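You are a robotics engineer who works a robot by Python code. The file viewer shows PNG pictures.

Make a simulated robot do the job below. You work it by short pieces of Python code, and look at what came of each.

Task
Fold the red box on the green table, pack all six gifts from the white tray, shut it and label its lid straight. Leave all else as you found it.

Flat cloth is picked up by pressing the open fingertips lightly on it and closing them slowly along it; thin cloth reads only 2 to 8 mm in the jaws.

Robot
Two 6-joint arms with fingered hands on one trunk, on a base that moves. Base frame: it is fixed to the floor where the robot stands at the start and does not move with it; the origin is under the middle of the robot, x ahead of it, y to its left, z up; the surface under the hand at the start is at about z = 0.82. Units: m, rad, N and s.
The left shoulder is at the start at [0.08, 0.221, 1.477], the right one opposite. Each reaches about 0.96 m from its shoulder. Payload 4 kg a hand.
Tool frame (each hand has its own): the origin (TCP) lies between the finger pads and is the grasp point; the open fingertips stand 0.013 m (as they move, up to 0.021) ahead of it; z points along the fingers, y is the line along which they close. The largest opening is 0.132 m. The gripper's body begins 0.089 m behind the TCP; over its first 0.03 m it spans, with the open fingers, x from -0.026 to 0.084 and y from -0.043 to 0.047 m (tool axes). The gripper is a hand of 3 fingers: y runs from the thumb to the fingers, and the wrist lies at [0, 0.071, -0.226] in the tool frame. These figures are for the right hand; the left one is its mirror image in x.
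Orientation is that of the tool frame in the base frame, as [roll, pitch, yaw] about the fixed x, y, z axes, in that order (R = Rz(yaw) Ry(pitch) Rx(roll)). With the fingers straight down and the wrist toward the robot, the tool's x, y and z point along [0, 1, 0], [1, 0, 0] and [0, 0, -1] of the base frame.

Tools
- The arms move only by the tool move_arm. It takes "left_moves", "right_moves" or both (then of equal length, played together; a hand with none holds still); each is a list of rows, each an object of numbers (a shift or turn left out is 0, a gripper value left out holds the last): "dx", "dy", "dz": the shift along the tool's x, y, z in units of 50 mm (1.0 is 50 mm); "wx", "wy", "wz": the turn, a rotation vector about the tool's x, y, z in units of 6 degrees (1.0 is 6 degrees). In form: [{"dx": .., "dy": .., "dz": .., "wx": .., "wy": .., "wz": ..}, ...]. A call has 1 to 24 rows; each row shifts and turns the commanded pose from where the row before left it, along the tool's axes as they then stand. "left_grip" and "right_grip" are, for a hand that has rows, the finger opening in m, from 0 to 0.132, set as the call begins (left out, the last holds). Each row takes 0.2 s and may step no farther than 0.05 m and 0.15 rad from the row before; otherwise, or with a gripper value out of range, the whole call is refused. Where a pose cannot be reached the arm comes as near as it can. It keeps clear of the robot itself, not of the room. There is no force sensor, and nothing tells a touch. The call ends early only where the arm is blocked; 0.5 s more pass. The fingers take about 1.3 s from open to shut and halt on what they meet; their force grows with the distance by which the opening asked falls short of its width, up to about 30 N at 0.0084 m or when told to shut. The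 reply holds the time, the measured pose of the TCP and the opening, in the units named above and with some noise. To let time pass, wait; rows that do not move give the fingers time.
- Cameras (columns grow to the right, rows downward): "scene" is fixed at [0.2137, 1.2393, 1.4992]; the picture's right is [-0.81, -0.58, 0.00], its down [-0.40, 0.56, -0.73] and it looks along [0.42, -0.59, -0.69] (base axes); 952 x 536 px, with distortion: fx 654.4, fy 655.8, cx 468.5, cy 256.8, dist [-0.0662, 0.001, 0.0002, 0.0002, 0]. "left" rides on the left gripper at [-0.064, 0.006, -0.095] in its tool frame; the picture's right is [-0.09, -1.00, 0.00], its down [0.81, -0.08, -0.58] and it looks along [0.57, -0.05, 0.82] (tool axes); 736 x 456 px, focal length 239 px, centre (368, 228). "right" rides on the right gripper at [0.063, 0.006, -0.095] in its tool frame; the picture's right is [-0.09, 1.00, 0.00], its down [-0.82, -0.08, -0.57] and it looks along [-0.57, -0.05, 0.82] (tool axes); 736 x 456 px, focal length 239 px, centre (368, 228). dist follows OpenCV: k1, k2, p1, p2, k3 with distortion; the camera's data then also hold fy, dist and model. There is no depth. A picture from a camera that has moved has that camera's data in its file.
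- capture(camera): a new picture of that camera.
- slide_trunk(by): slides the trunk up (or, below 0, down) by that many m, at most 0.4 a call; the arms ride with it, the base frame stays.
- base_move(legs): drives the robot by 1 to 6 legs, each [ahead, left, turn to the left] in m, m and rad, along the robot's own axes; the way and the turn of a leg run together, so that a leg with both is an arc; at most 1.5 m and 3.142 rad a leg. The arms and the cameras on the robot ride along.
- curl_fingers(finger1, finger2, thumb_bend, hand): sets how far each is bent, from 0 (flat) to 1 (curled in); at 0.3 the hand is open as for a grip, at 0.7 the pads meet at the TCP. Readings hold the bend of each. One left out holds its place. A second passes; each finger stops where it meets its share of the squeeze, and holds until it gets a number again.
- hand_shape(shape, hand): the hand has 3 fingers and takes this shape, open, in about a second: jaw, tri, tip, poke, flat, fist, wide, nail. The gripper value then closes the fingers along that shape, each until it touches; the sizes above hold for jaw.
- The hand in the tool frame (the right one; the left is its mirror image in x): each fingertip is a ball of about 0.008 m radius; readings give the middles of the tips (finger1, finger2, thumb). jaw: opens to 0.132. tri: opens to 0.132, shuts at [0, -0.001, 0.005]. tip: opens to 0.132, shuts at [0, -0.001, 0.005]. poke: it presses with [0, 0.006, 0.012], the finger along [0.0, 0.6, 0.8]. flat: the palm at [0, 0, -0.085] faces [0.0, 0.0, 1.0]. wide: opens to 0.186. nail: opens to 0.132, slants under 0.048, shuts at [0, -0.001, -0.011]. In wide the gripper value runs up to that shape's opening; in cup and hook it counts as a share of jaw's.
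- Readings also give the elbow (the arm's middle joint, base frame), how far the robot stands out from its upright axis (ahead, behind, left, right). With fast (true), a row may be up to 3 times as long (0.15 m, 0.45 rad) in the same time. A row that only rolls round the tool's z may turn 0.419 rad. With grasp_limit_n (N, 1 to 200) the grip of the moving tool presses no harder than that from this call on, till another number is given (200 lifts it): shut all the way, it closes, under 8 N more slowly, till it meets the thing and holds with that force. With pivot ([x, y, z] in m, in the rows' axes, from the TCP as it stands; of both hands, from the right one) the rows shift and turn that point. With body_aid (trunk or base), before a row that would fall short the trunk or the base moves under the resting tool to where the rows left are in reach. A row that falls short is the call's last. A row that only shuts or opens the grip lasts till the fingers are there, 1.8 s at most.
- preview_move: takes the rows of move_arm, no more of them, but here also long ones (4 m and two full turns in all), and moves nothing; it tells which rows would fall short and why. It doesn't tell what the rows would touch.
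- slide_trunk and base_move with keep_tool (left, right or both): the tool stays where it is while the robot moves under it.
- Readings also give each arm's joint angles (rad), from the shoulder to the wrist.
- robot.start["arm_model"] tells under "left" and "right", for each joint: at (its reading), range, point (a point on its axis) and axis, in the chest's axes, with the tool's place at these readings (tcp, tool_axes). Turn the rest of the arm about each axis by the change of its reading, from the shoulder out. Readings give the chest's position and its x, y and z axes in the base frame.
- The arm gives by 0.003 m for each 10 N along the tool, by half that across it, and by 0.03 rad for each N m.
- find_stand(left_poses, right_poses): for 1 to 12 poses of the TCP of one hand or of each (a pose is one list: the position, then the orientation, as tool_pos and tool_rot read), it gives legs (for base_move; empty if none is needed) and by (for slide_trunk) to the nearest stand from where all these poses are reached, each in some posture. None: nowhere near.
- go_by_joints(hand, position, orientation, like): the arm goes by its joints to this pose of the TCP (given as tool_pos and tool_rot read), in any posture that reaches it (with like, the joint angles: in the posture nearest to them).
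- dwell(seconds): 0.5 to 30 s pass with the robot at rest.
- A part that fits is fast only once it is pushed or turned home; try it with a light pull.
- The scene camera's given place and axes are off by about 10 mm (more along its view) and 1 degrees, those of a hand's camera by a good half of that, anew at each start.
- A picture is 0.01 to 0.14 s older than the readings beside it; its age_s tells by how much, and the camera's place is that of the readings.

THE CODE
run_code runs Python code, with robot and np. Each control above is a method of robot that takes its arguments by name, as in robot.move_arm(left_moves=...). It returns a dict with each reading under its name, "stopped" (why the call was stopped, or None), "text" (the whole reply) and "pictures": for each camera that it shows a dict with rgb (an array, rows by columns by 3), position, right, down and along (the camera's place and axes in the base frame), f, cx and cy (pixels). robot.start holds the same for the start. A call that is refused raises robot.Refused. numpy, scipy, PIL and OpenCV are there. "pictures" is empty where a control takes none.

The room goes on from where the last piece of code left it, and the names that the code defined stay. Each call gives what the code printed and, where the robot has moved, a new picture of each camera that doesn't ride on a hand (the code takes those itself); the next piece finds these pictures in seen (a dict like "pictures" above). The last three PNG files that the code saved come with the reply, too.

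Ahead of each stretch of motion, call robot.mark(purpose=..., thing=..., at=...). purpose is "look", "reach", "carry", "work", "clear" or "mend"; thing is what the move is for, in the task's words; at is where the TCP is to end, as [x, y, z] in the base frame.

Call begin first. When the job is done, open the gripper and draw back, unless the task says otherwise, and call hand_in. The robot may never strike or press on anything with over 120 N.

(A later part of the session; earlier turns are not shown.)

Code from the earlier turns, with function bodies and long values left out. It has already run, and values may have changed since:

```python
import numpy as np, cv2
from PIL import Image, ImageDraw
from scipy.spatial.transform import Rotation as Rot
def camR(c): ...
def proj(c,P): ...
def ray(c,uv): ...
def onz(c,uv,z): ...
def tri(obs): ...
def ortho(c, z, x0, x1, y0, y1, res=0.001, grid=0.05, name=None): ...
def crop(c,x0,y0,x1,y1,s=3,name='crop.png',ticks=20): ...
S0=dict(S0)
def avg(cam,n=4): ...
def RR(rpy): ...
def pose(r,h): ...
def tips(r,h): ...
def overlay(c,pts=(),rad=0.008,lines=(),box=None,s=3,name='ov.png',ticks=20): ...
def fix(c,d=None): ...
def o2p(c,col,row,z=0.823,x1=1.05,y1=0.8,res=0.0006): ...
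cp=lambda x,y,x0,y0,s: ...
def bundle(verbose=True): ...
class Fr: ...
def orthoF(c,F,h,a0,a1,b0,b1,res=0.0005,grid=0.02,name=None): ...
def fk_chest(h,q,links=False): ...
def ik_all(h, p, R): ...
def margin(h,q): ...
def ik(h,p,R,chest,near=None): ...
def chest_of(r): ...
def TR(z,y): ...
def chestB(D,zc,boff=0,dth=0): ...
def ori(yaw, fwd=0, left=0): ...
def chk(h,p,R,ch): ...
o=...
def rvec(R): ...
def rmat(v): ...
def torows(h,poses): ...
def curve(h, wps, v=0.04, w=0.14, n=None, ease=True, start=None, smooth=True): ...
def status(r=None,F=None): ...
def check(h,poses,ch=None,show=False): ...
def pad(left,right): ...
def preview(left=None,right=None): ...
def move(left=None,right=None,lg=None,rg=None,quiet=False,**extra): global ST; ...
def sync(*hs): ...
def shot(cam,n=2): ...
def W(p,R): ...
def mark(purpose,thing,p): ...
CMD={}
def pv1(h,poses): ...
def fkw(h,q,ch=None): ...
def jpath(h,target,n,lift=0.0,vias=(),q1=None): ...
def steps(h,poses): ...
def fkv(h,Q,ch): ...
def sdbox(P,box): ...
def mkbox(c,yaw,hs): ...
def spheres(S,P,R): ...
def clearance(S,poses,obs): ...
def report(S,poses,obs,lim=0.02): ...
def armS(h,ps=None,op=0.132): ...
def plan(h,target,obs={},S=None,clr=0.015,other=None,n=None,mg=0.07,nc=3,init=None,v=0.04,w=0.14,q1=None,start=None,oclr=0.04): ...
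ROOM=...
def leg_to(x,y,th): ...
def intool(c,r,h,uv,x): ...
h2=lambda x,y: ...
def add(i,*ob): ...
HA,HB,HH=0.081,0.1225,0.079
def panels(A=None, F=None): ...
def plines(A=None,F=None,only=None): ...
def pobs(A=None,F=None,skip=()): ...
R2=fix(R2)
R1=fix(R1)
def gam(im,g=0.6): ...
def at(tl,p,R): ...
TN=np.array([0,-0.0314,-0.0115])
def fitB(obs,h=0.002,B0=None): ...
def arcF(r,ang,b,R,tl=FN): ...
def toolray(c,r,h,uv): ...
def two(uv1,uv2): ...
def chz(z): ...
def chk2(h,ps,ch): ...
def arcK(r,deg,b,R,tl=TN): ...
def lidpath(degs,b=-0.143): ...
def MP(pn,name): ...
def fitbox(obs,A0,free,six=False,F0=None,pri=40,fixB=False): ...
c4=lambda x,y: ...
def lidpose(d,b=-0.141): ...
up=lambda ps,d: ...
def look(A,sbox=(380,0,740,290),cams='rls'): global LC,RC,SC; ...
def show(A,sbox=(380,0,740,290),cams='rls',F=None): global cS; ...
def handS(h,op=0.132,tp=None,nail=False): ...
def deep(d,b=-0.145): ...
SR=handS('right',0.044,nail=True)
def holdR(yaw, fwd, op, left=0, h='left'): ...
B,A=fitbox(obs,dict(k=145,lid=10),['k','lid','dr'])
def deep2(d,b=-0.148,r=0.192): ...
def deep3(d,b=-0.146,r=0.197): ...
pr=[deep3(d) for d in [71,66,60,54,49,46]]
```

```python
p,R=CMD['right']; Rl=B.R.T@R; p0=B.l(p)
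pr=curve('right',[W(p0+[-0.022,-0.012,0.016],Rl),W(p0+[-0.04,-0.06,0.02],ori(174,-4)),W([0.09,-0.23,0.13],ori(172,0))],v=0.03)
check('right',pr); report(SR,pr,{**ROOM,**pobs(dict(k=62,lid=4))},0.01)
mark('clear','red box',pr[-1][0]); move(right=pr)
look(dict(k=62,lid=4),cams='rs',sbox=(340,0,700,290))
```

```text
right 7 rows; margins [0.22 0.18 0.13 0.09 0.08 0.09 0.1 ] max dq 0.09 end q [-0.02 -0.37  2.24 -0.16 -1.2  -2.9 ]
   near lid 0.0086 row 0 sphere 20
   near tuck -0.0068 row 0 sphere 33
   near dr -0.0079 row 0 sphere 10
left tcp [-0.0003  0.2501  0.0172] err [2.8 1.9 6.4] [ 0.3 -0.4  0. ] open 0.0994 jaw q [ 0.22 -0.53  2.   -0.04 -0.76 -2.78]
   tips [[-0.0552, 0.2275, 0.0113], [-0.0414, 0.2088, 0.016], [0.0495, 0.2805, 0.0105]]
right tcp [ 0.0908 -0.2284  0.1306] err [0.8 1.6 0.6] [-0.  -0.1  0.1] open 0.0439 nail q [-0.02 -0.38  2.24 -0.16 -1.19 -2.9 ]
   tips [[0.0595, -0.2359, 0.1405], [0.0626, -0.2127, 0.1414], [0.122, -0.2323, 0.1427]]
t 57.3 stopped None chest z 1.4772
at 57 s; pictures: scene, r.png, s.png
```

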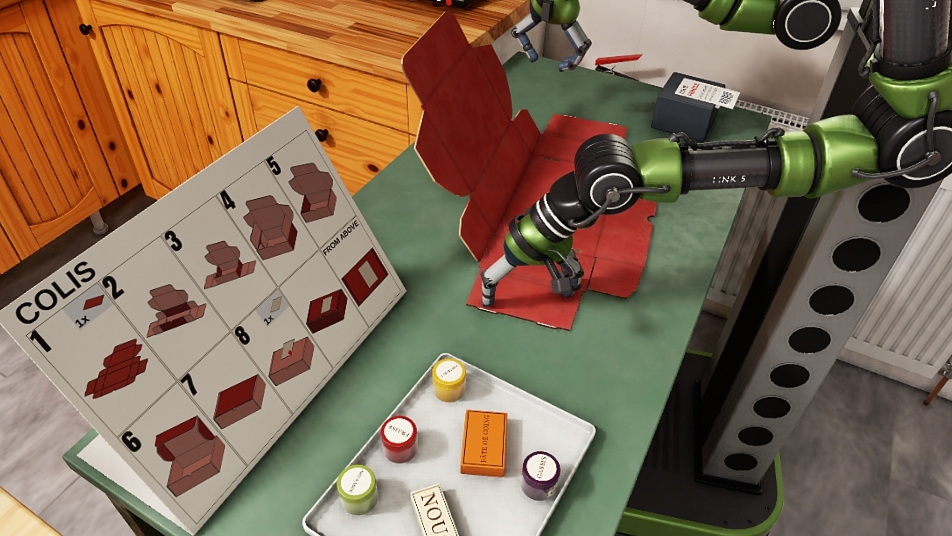

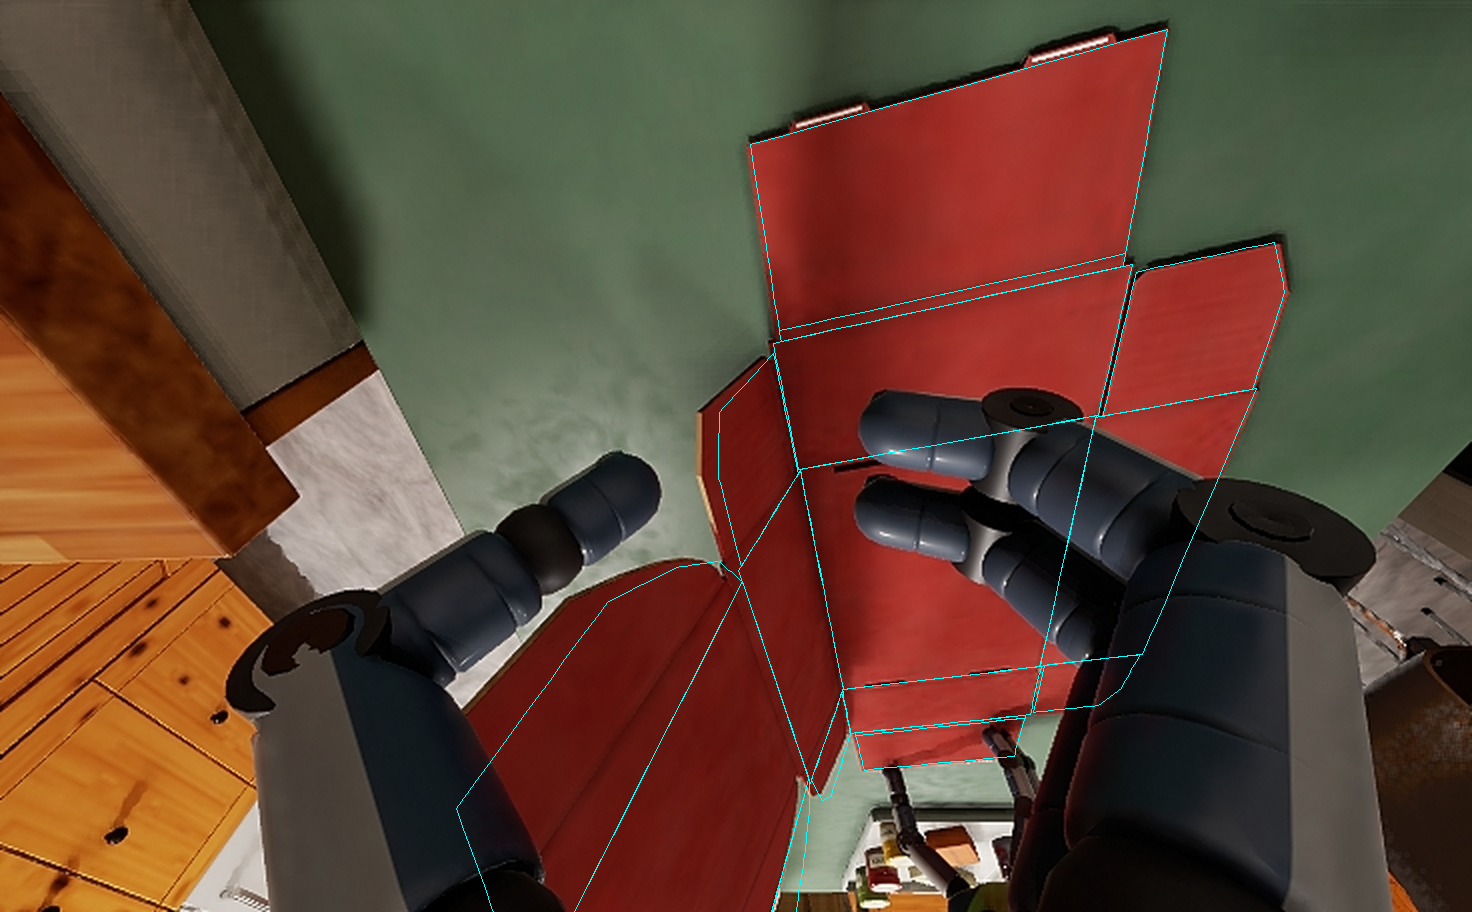

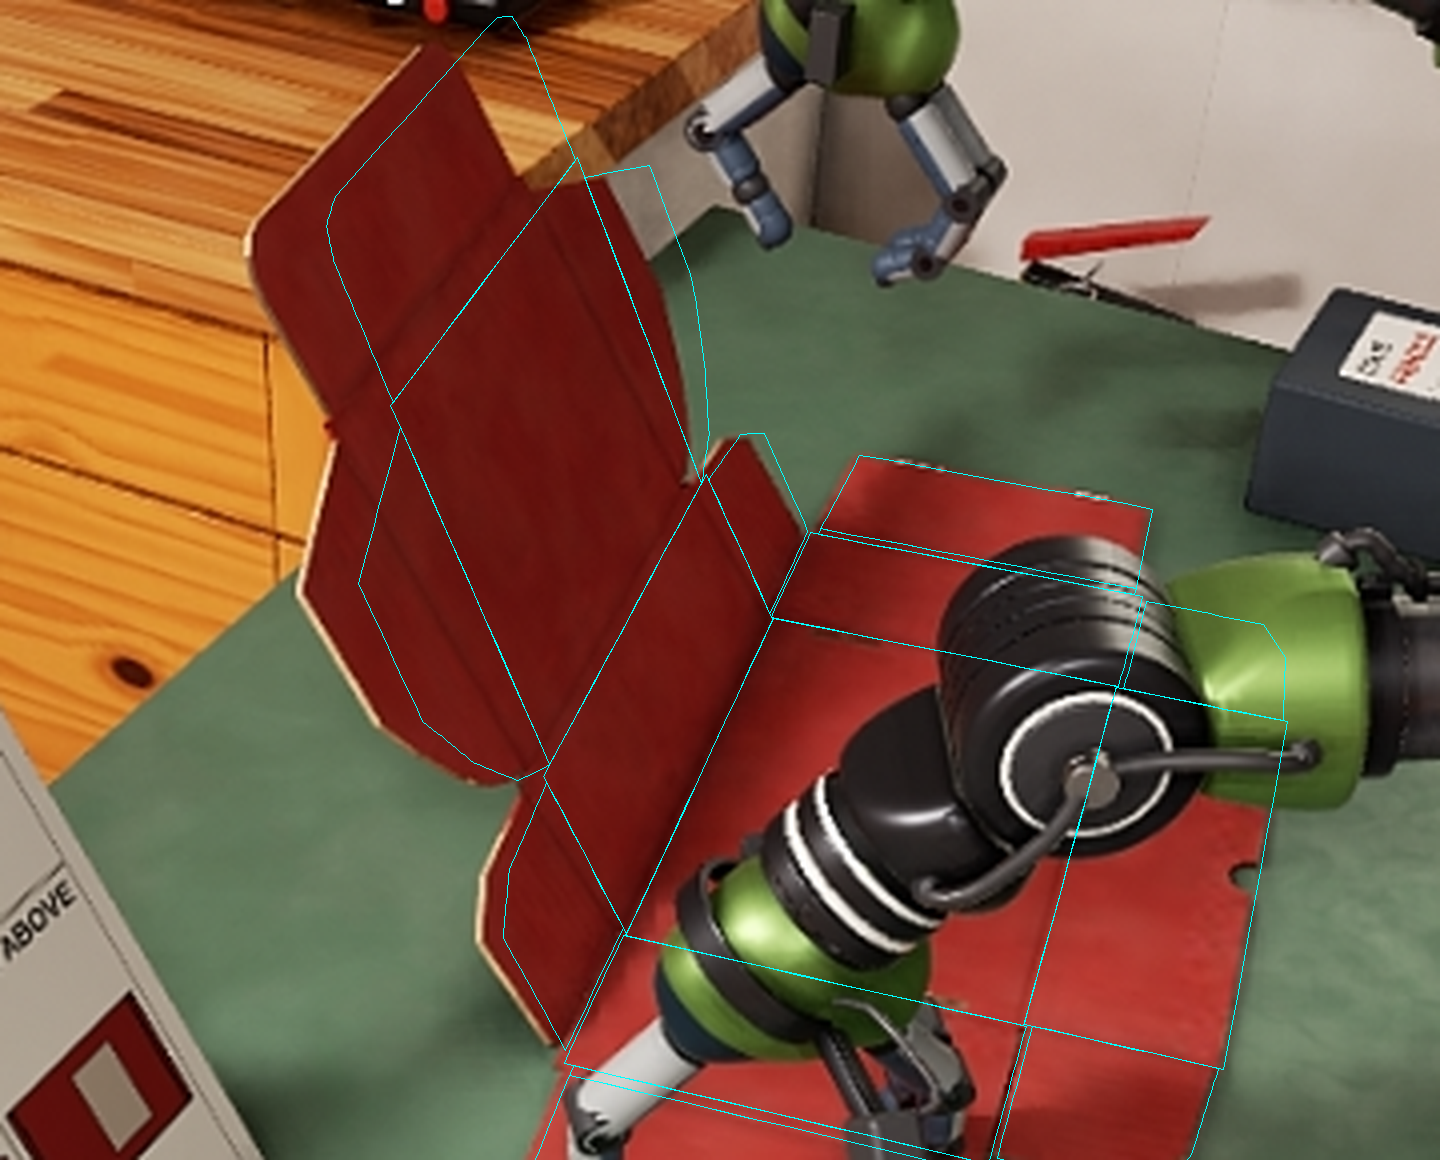

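```python
a=ortho(fix(R1),0.0,-1.0,0.7,-0.6,1.8,res=0.003,grid=0.2); b=ortho(fix(R2),0.0,-1.0,0.7,-0.6,1.8,res=0.003,grid=0.2)
Image.fromarray(np.vstack([a,b])).save('a.png')
ortho(fix(S0),0.8205,0.2,0.6,-0.15,1.1,res=0.0008,name='b.png')
ortho(fix(R2),0.8205,0.2,0.6,-0.15,1.1,res=0.0008,name='c.png');
```

```text
at 57 s; pictures: a.png, b.png, c.png
```

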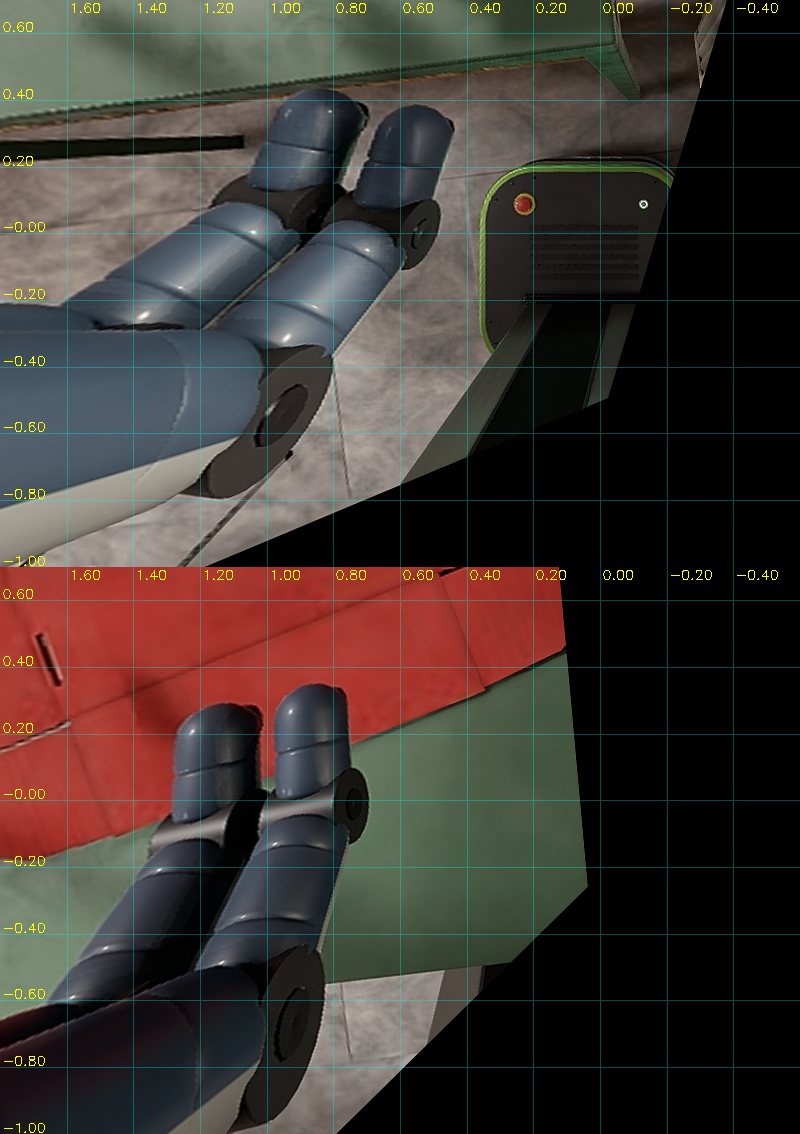

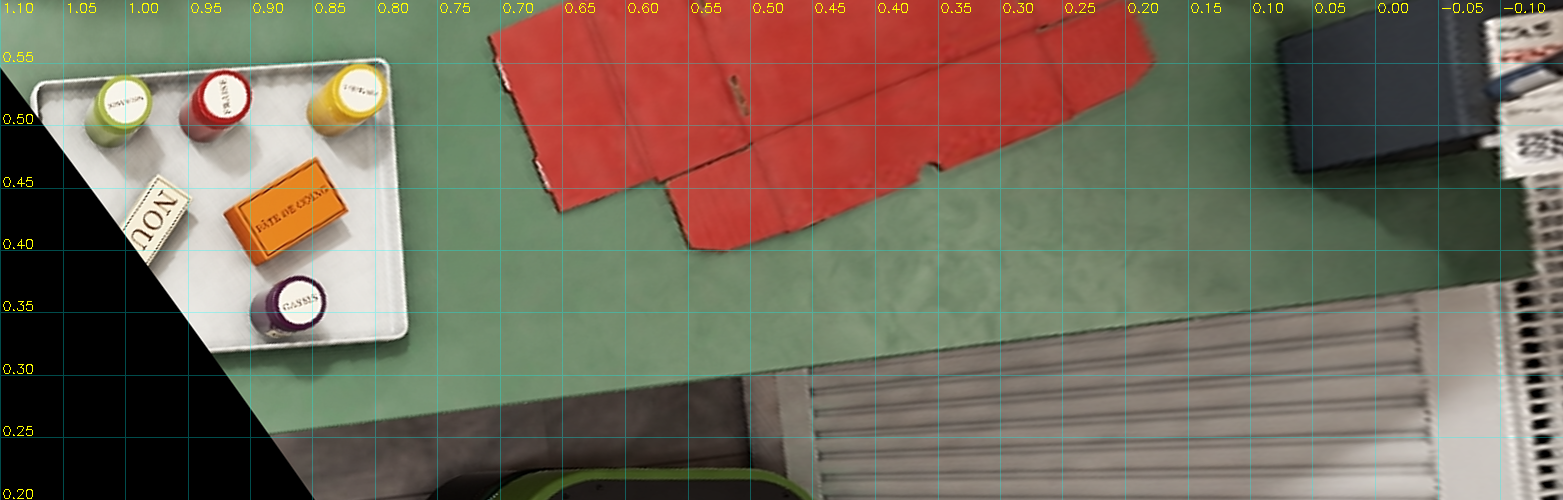

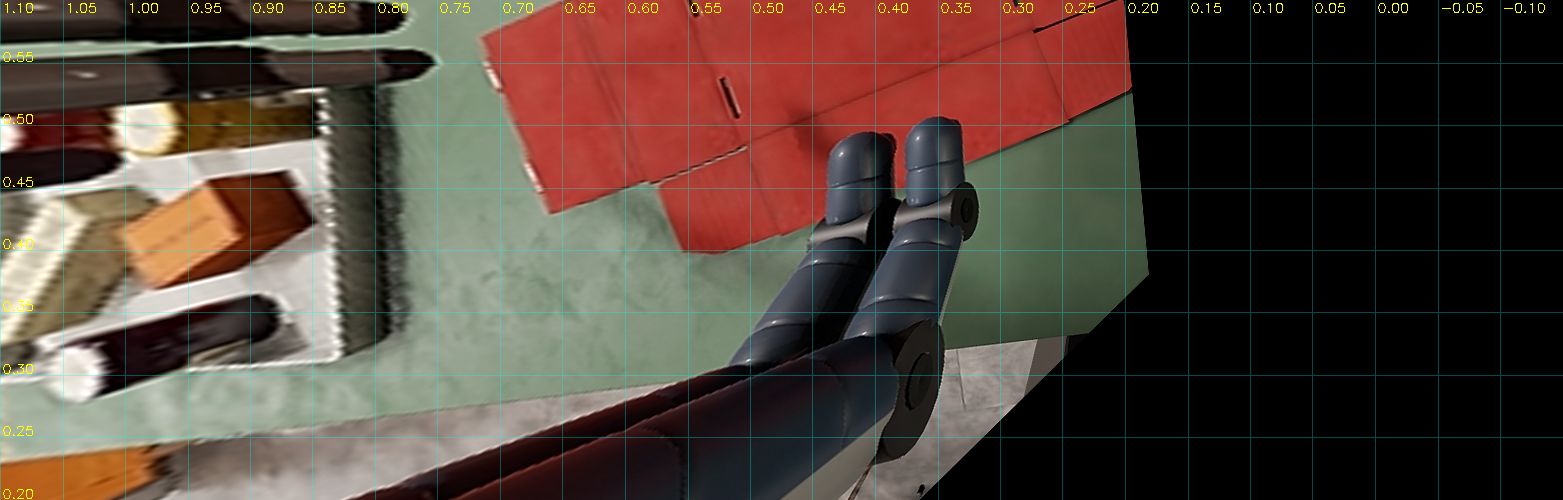

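```python
D=0.48
t1=B.w([-D,0,0]); mark('reach','red box',B.w([0.03,0.08,0.012]))
ST=robot.base_move(legs=[leg_to(t1[0],t1[1],B.th)],keep_tool='left'); print(ST['robot x, y, heading'],t1,B.th,ST['stopped']); sync(); 
A=dict(k=54,lid=4)
Rh,dh=holdR(-150,0,0.07,0); hl=W([0.03,0.08,0.0105+dh-0.0035],Rh); SL=handS('left',0.07)
c=CMD['left']
pl=curve('left',[up(c,0.018),(B.w([0.012,0.16,0.045]),B.R@ori(-150,2,-4)),up(hl,0.02)],v=0.04)+[up(hl,0.008)]
check('left',pl); report(SL,pl,pobs(A,skip=['base','sl','il','tl']),0.03)
move(pl[:1],quiet=True); move(pl[1:],lg=0.07)
look(A,cams='ls',sbox=(340,0,700,290))
```

```text
[0.1343, 0.267, 0.305] [0.1321 0.2632 0.8212] 0.3027165690595062 None
left 7 rows; margins [0.45 0.57 0.68 0.78 0.79 0.78 0.81] max dq 0.15 end q [-0.44  0.07  1.5  -0.59 -1.2  -2.07]
   near back 0.0092 row 6 sphere 32
   near ekl 0.0172 row 6 sphere 30
left tcp [0.0302 0.08   0.0175] err [ 0.2  0.  -1.7] [-0.1 -0.1  0.1] open 0.0692 jaw q [-0.45  0.07  1.5  -0.6  -1.2  -2.06]
   tips [[-0.0133, 0.0687, 0.0128], [0.0001, 0.0485, 0.0131], [0.0681, 0.1028, 0.0129]]
right tcp [-0.0887 -0.2307  0.1298] err [ 0.7 -0.7 -1.7] [-0.1  0.   0. ] open 0.0439 nail q [-0.02 -0.38  2.24 -0.17 -1.19 -2.9 ]
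   tips [[-0.1204, -0.2359, 0.1398], [-0.1155, -0.213, 0.1407], [-0.0578, -0.2369, 0.1418]]
t 63.5 stopped None chest z 1.476
at 63 s; pictures: scene, l.png, s.png
```

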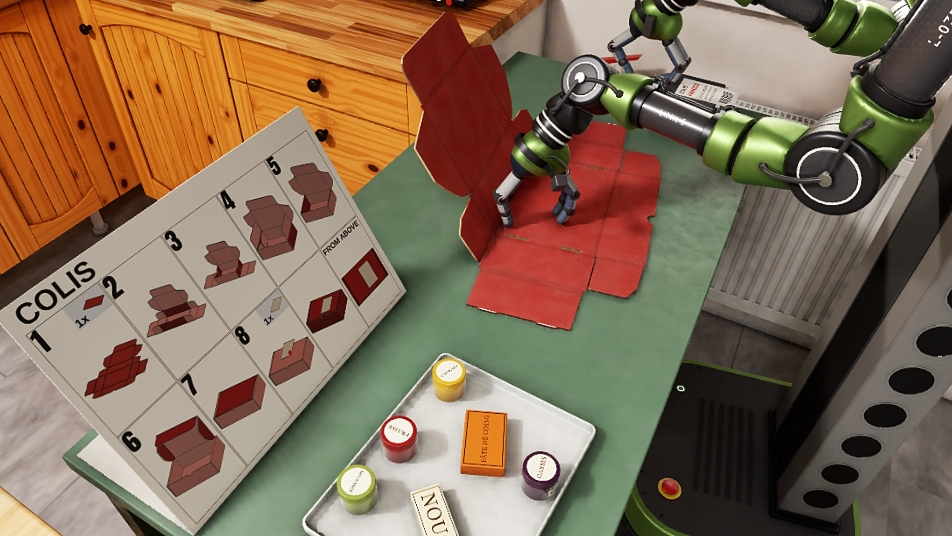

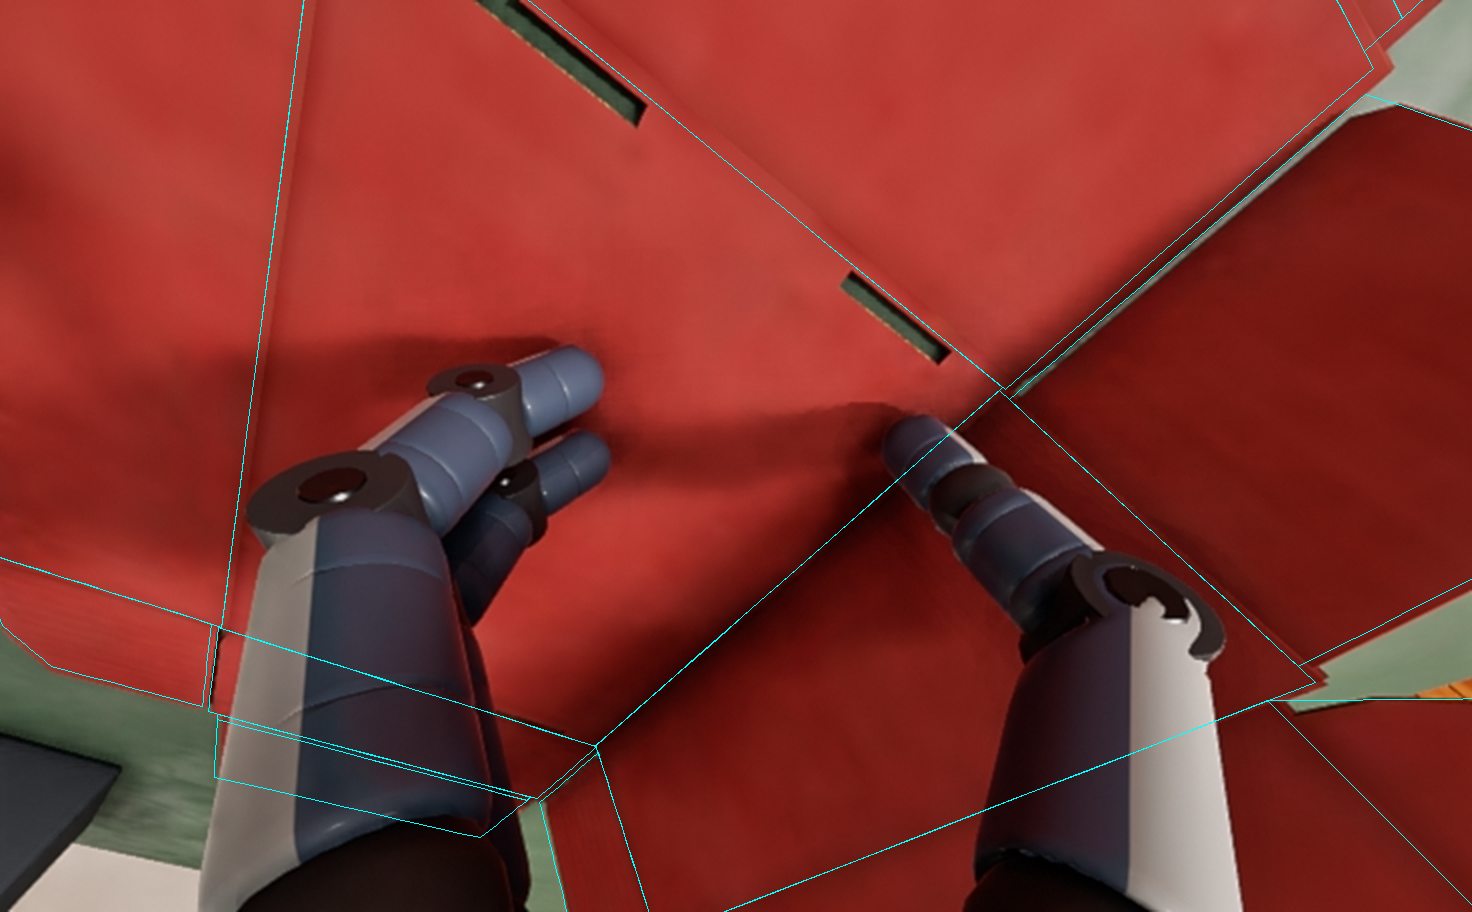

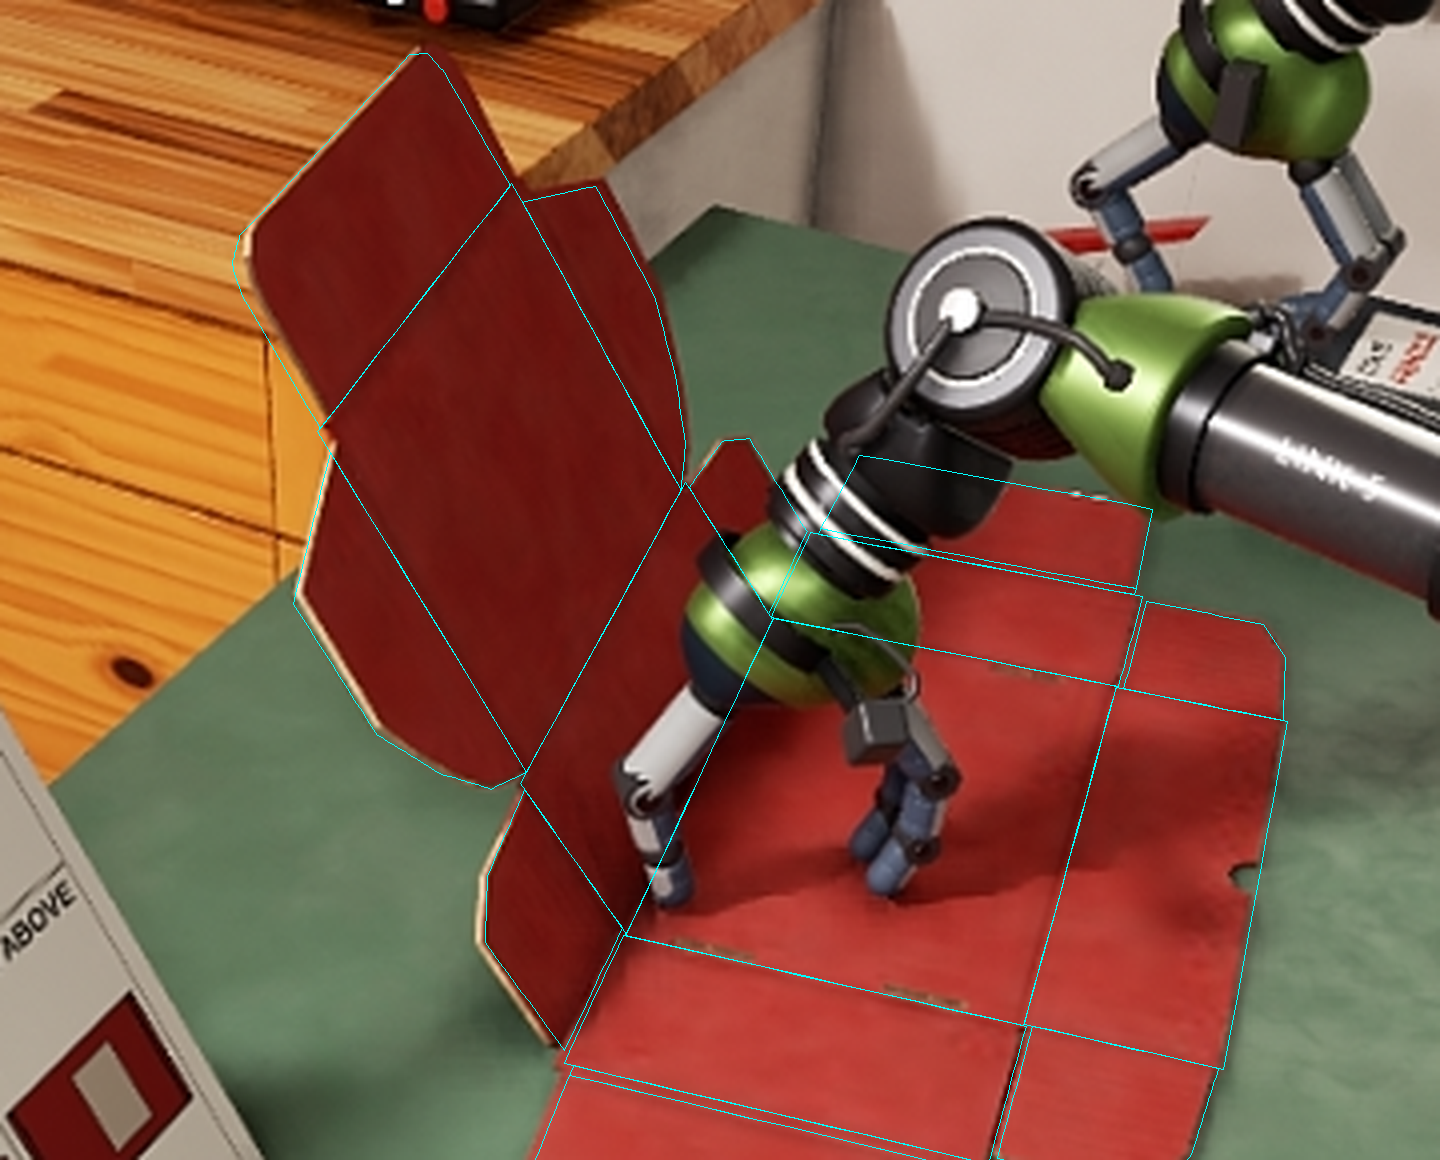

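```python
Rh,dh=holdR(-122,0,0.07,0); hl=W([0.038,0.072,0.0105+dh-0.003],Rh)
pl=curve('left',[up(hl,0.008)],n=4)+[up(hl,0.003),hl]
check('left',pl); move(pl)
Bt=Fr(0.354,0.415,np.radians(7.3),0.8212)
rb=np.array(ST['robot x, y, heading']); rl_=B.l([rb[0],rb[1],0]); t2=Bt.w(rl_); th2=rb[2]+Bt.th-B.th
def ride(r0,r1):
    Rz=Rot.from_euler('z',r1[2]-r0[2]).as_matrix()
    for h in CMD: CMD[h]=(Rz@(CMD[h][0]-[r0[0],r0[1],0])+[r1[0],r1[1],0],Rz@CMD[h][1])
mark('carry','red box',Bt.w(B.l(hl[0])))
Bprev=B
ST=robot.base_move(legs=[leg_to(t2[0],t2[1],th2)]); rb1=np.array(ST['robot x, y, heading']); print(rb1,t2,th2,ST['stopped']); ride(rb,rb1)
o=Rot.from_euler('z',rb1[2]-rb[2]).as_matrix()@(B.o-[rb[0],rb[1],0])+[rb1[0],rb1[1],0]; B=Fr(o[0],o[1],B.th+rb1[2]-rb[2],0.8212); print(B); status()
look(A,cams='rs',sbox=(480,40,840,360))
```

```text
left 6 rows; margins [0.75 0.65 0.56 0.51 0.52 0.53] max dq 0.15 end q [-0.48  0.19  1.34 -0.68 -1.48 -1.61]
Traceback (most recent call last):
  File "code48", line 4, in <module>
    check('left',pl); move(pl)
                      ~~~~^^^^
Refused: row 2 steps farther than a row can; nothing moved
at 63 s; pictures: scene
```

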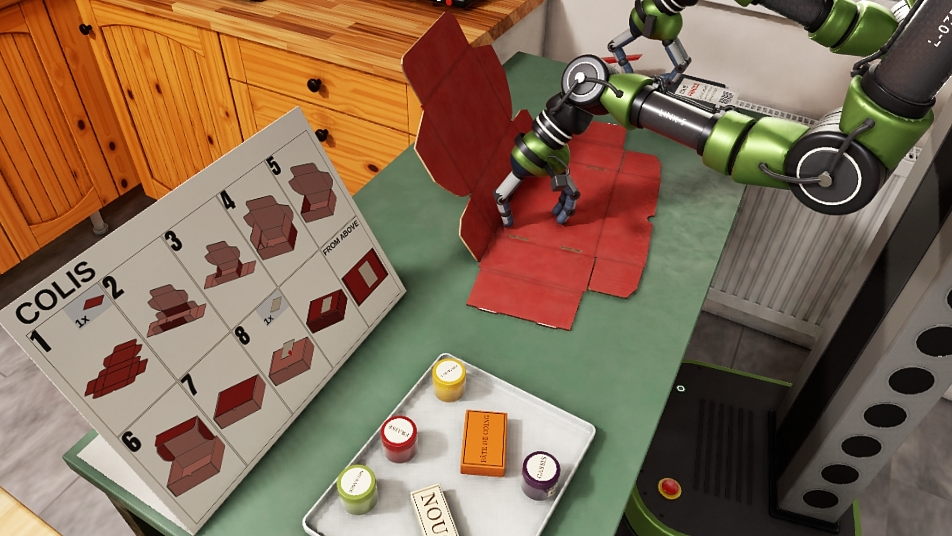

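```python
pl=curve('left',[up(hl,0.008)],n=5)+[up(hl,0.003),hl]
move(pl)
Bt=Fr(0.354,0.415,np.radians(7.3),0.8212)
rb=np.array(ST['robot x, y, heading']); rl_=B.l([rb[0],rb[1],0]); t2=Bt.w(rl_); th2=rb[2]+Bt.th-B.th
def ride(r0,r1):
    Rz=Rot.from_euler('z',r1[2]-r0[2]).as_matrix()
    for h in CMD: CMD[h]=(Rz@(CMD[h][0]-[r0[0],r0[1],0])+[r1[0],r1[1],0],Rz@CMD[h][1])
mark('carry','red box',Bt.w(B.l(hl[0])))
Bprev=B
ST=robot.base_move(legs=[leg_to(t2[0],t2[1],th2)]); rb1=np.array(ST['robot x, y, heading']); print(rb1,t2,th2,ST['stopped']); ride(rb,rb1)
o=Rot.from_euler('z',rb1[2]-rb[2]).as_matrix()@(B.o-[rb[0],rb[1],0])+[rb1[0],rb1[1],0]; B=Fr(o[0],o[1],B.th+rb1[2]-rb[2],0.8212); print(B); status()
look(A,cams='rs',sbox=(480,40,840,360))
```

```text
left tcp [0.0395 0.072  0.0144] err [ 1.5 -0.   2.7] [ 0.1 -0.1 -0. ] open 0.0688 jaw q [-0.48  0.19  1.34 -0.69 -1.48 -1.6 ]
   tips [[0.0069, 0.0424, 0.0103], [0.0277, 0.0301, 0.0099], [0.0623, 0.1099, 0.0099]]
right tcp [-0.089  -0.2307  0.1296] err [ 0.4 -0.8 -1.9] [-0.1  0.   0. ] open 0.0439 nail q [-0.02 -0.38  2.24 -0.17 -1.19 -2.9 ]
   tips [[-0.1207, -0.2359, 0.1396], [-0.1159, -0.213, 0.1405], [-0.0581, -0.2369, 0.1416]]
t 65.4 stopped None chest z 1.4769
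[-0.1242  0.3546  0.135 ] [-0.1192  0.3574 -0.    ] 0.12969246633607984 None
Fr(0.3487,0.4147,7.60 deg)
left tcp [0.0409 0.0724 0.0152] err [2.9 0.4 3.5] [ 0.2 -0.7  0. ] open 0.0707 jaw q [-0.49  0.19  1.33 -0.7  -1.48 -1.6 ]
   tips [[0.008, 0.0421, 0.0104], [0.0285, 0.0302, 0.0096], [0.0645, 0.1108, 0.0113]]
right tcp [-0.0889 -0.2294  0.1313] err [ 0.5  0.5 -0.2] [-0.2  0.1 -0.1] open 0.0439 nail q [-0.02 -0.38  2.24 -0.17 -1.19 -2.9 ]
   tips [[-0.1206, -0.2346, 0.1414], [-0.1157, -0.2117, 0.1422], [-0.058, -0.2357, 0.1433]]
t 67.8 stopped None chest z 1.4762
at 68 s; pictures: scene, r.png, s.png
```

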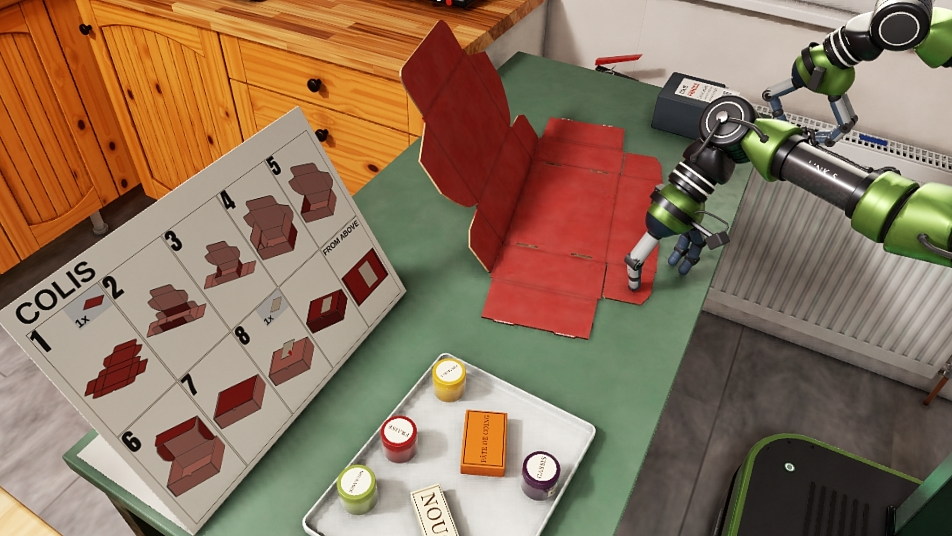

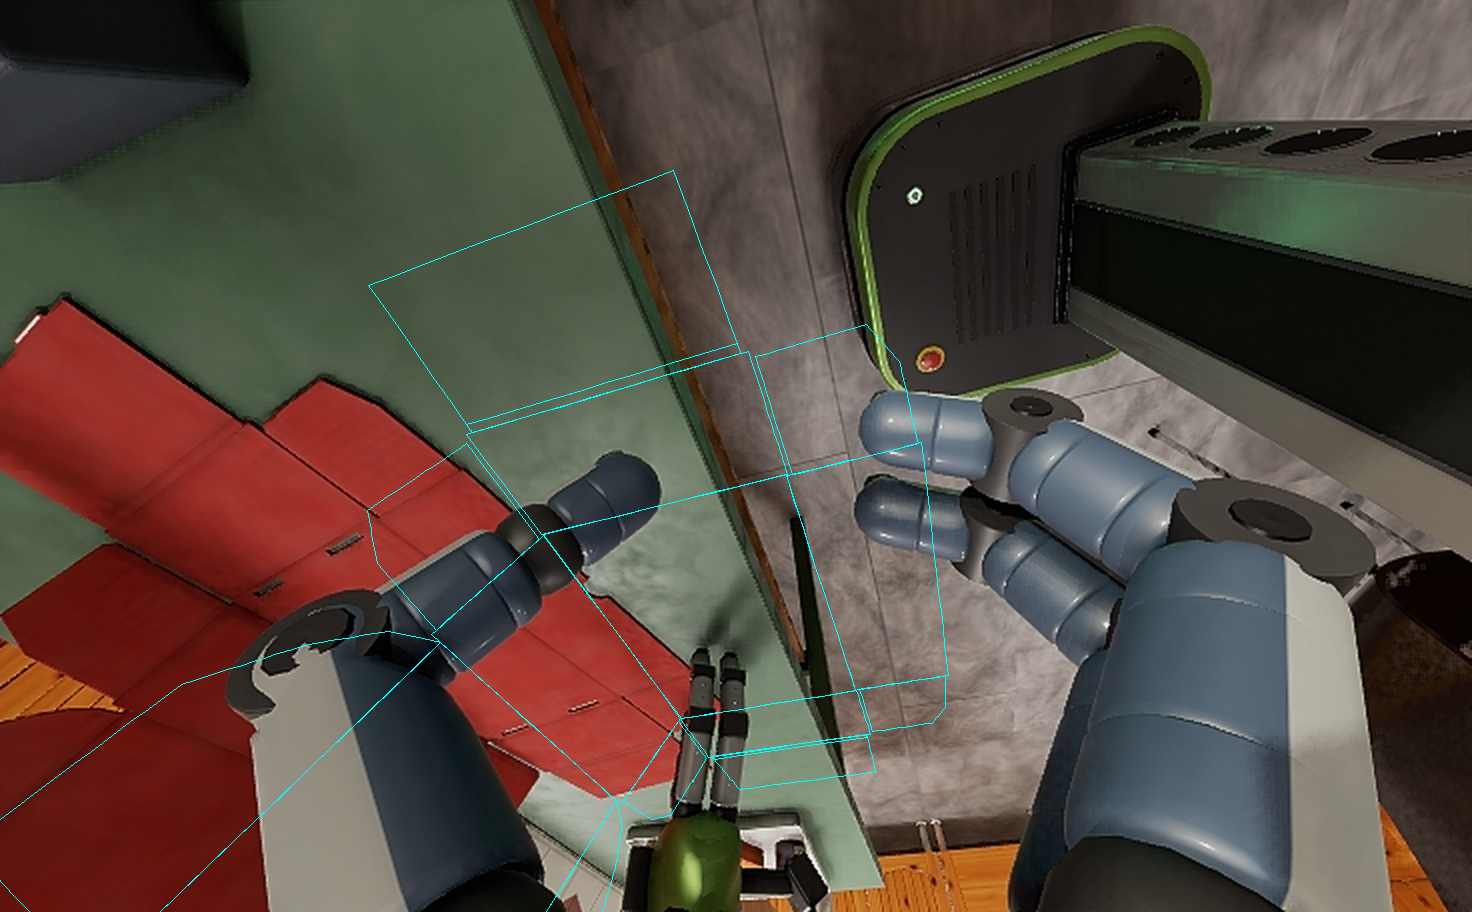

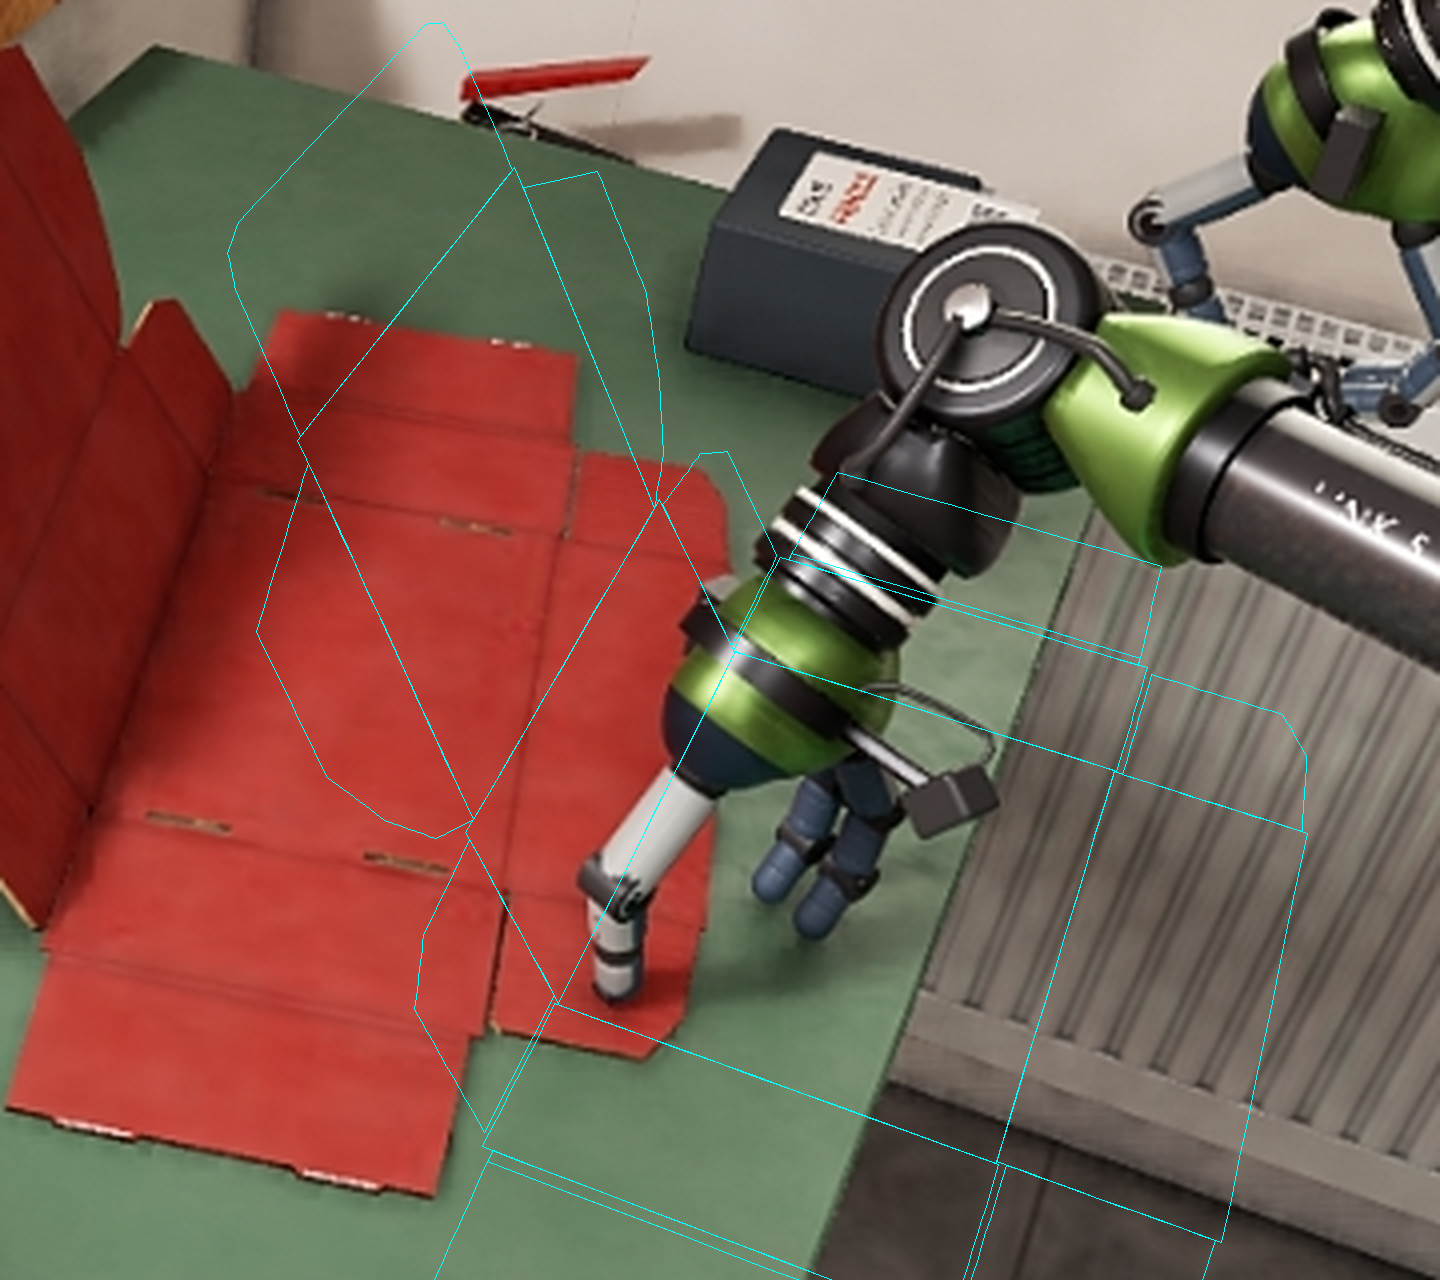

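```python
obs=[(SC,cS(297,496),'rf'),(SC,cS(476,528),'rn'),(SC,cS(188,822),'lf'),(SC,cS(405,862),'ln'),(SC,cS(281,311),('ir',2)),(SC,cS(577,354),('ir',1)),(SC,cS(6,1107),('il',1)),(SC,cS(432,1195),('il',2)),
 (RC,h2(345,545),'rn'),(RC,h2(270,586),'rf'),(RC,h2(583,706),'ln'),(RC,h2(64,298),('ir',1)),(RC,h2(321,379),('efr',2)),(RC,h2(3,618),('ekr',2))]
B,A=fitbox(obs,dict(k=54,lid=4),['k'],F0=Fr(0.57,0.435,np.radians(17),0.8212))
print('edge',[Bt.l(onz(RC,h2(*u),0.8205)) for u in [(512,0),(535,0),(700,418),(720,418),(880,885)]])
Rh,dh=holdR(-158,0,0.132,0); hl=W([0.002,0.105,0.0105+dh-0.0035],Rh); print(chk2('left',hl,chz(1.476)))
c=CMD['left']
pl=curve('left',[up(c,0.018),up(hl,0.025),up(hl,0.008)],v=0.04)+[up(hl,0.003),hl]
lp,lR=B.l(hl[0]),B.R.T@hl[1]
drag=curve('left',[(Bt.w(lp),Bt.R@lR)],v=0.018,start=hl)
check('left',pl+drag); report(handS('left'),pl,pobs(A,skip=['base','sl','il','tl','front','efl']),0.02); preview(pl+drag[::2])
```

```text
Fr(0.5765,0.4166,20.46 deg) h,roll,pitch -0.0 [ 0. -0.] {'k': 53.3, 'lid': 4.0}
  res [1.6 0.5 0.5 0.9 0.4 0.8 0.1 0.7 0.7 1.4 1.  0.2 1.2 1.9]
edge [array([-0.044 , -0.3496, -0.0007]), array([-0.0517, -0.3472, -0.0007]), array([-0.0499, -0.1721, -0.0007]), array([-0.0604, -0.1688, -0.0007]), array([-0.0348,  0.6821, -0.0007])]
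[-0.33  0.69  0.54 -0.71 -0.91 -1.85] m=0.50 elb=[-0.33  0.24  0.39]
left 22 rows; margins [0.48 0.58 0.66 0.75 0.86 0.69 0.57 0.53 0.5  0.6  0.76 0.88 0.96 0.92 0.9  0.87 0.85 0.82 0.81 0.79 0.77 0.77] max dq 0.17 end q [-0.4  -0.03  1.59 -0.52 -1.09 -2.24]
   near back 0.0072 row 8 sphere 32
   near ekl 0.0029 row 8 sphere 32
every row is in reach
left fingertips at the last pose, as now bent (base frame): [[0.302, 0.509, 0.831], [0.313, 0.488, 0.83], [0.384, 0.542, 0.833]]
at 68 s; pictures: scene
```

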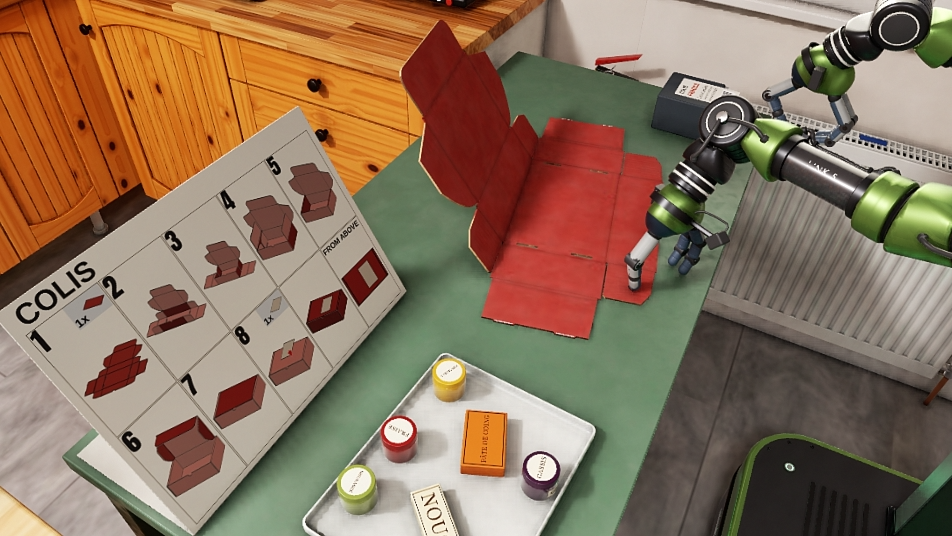

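```python
hl=W([-0.005,0.10,0.0105+dh-0.0035],Rh)
pl=curve('left',[up(c,0.018),up(hl,0.025),up(hl,0.008)],v=0.04)+[up(hl,0.003),hl]
lp,lR=B.l(hl[0]),B.R.T@hl[1]
drag=curve('left',[(Bt.w(lp),Bt.R@lR)],v=0.018,start=hl)
mark('mend','red box',hl[0])
move(pl[:1],quiet=True); move(pl[1:],lg=0.132)
mark('carry','red box',drag[-1][0])
move(drag[:4])
def Bfrom(ps,lp,lR):
    Rz=ps[1]@lR.T; th=np.arctan2(Rz[1,0],Rz[0,0]); o=ps[0]-Rot.from_euler('z',th).as_matrix()@lp; return Fr(o[0],o[1],th,0.8212)
B=Bfrom(CMD['left'],lp,lR); look(A,cams='rs',sbox=(440,40,800,360))
```

```text
left tcp [-0.0017  0.1002  0.0167] err [3.3 0.2 5.5] [-0.1 -0.6 -0.2] open 0.1313 jaw q [-0.35  0.64  0.65 -0.7  -0.96 -1.87]
   tips [[-0.0745, 0.0838, 0.0119], [-0.066, 0.0618, 0.0112], [0.0682, 0.128, 0.0125]]
right tcp [-0.3513 -0.1253  0.1308] err [ 1.1  1.1 -0.7] [-0.1  0.2 -0.1] open 0.0439 nail q [-0.02 -0.38  2.24 -0.17 -1.19 -2.9 ]
   tips [[-0.3834, -0.1232, 0.1409], [-0.3735, -0.102, 0.1417], [-0.3226, -0.1383, 0.1427]]
t 71.1 stopped None chest z 1.477
left tcp [-0.0559  0.1216  0.0179] err [ 3.4 -0.2  6.7] [ 0.1 -0.6  0.1] open 0.1313 jaw q [-0.36  0.38  1.07 -0.62 -1.06 -2.04]
   tips [[-0.1295, 0.1097, 0.013], [-0.1224, 0.0872, 0.0123], [0.0156, 0.145, 0.0138]]
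right tcp [-0.3511 -0.1253  0.1307] err [ 1.3  1.1 -0.8] [-0.1  0.2 -0.1] open 0.0439 nail q [-0.02 -0.38  2.24 -0.17 -1.19 -2.9 ]
   tips [[-0.3832, -0.1233, 0.1408], [-0.3733, -0.1021, 0.1416], [-0.3224, -0.1384, 0.1426]]
t 72.5 stopped None chest z 1.477
at 73 s; pictures: scene, r.png, s.png
```

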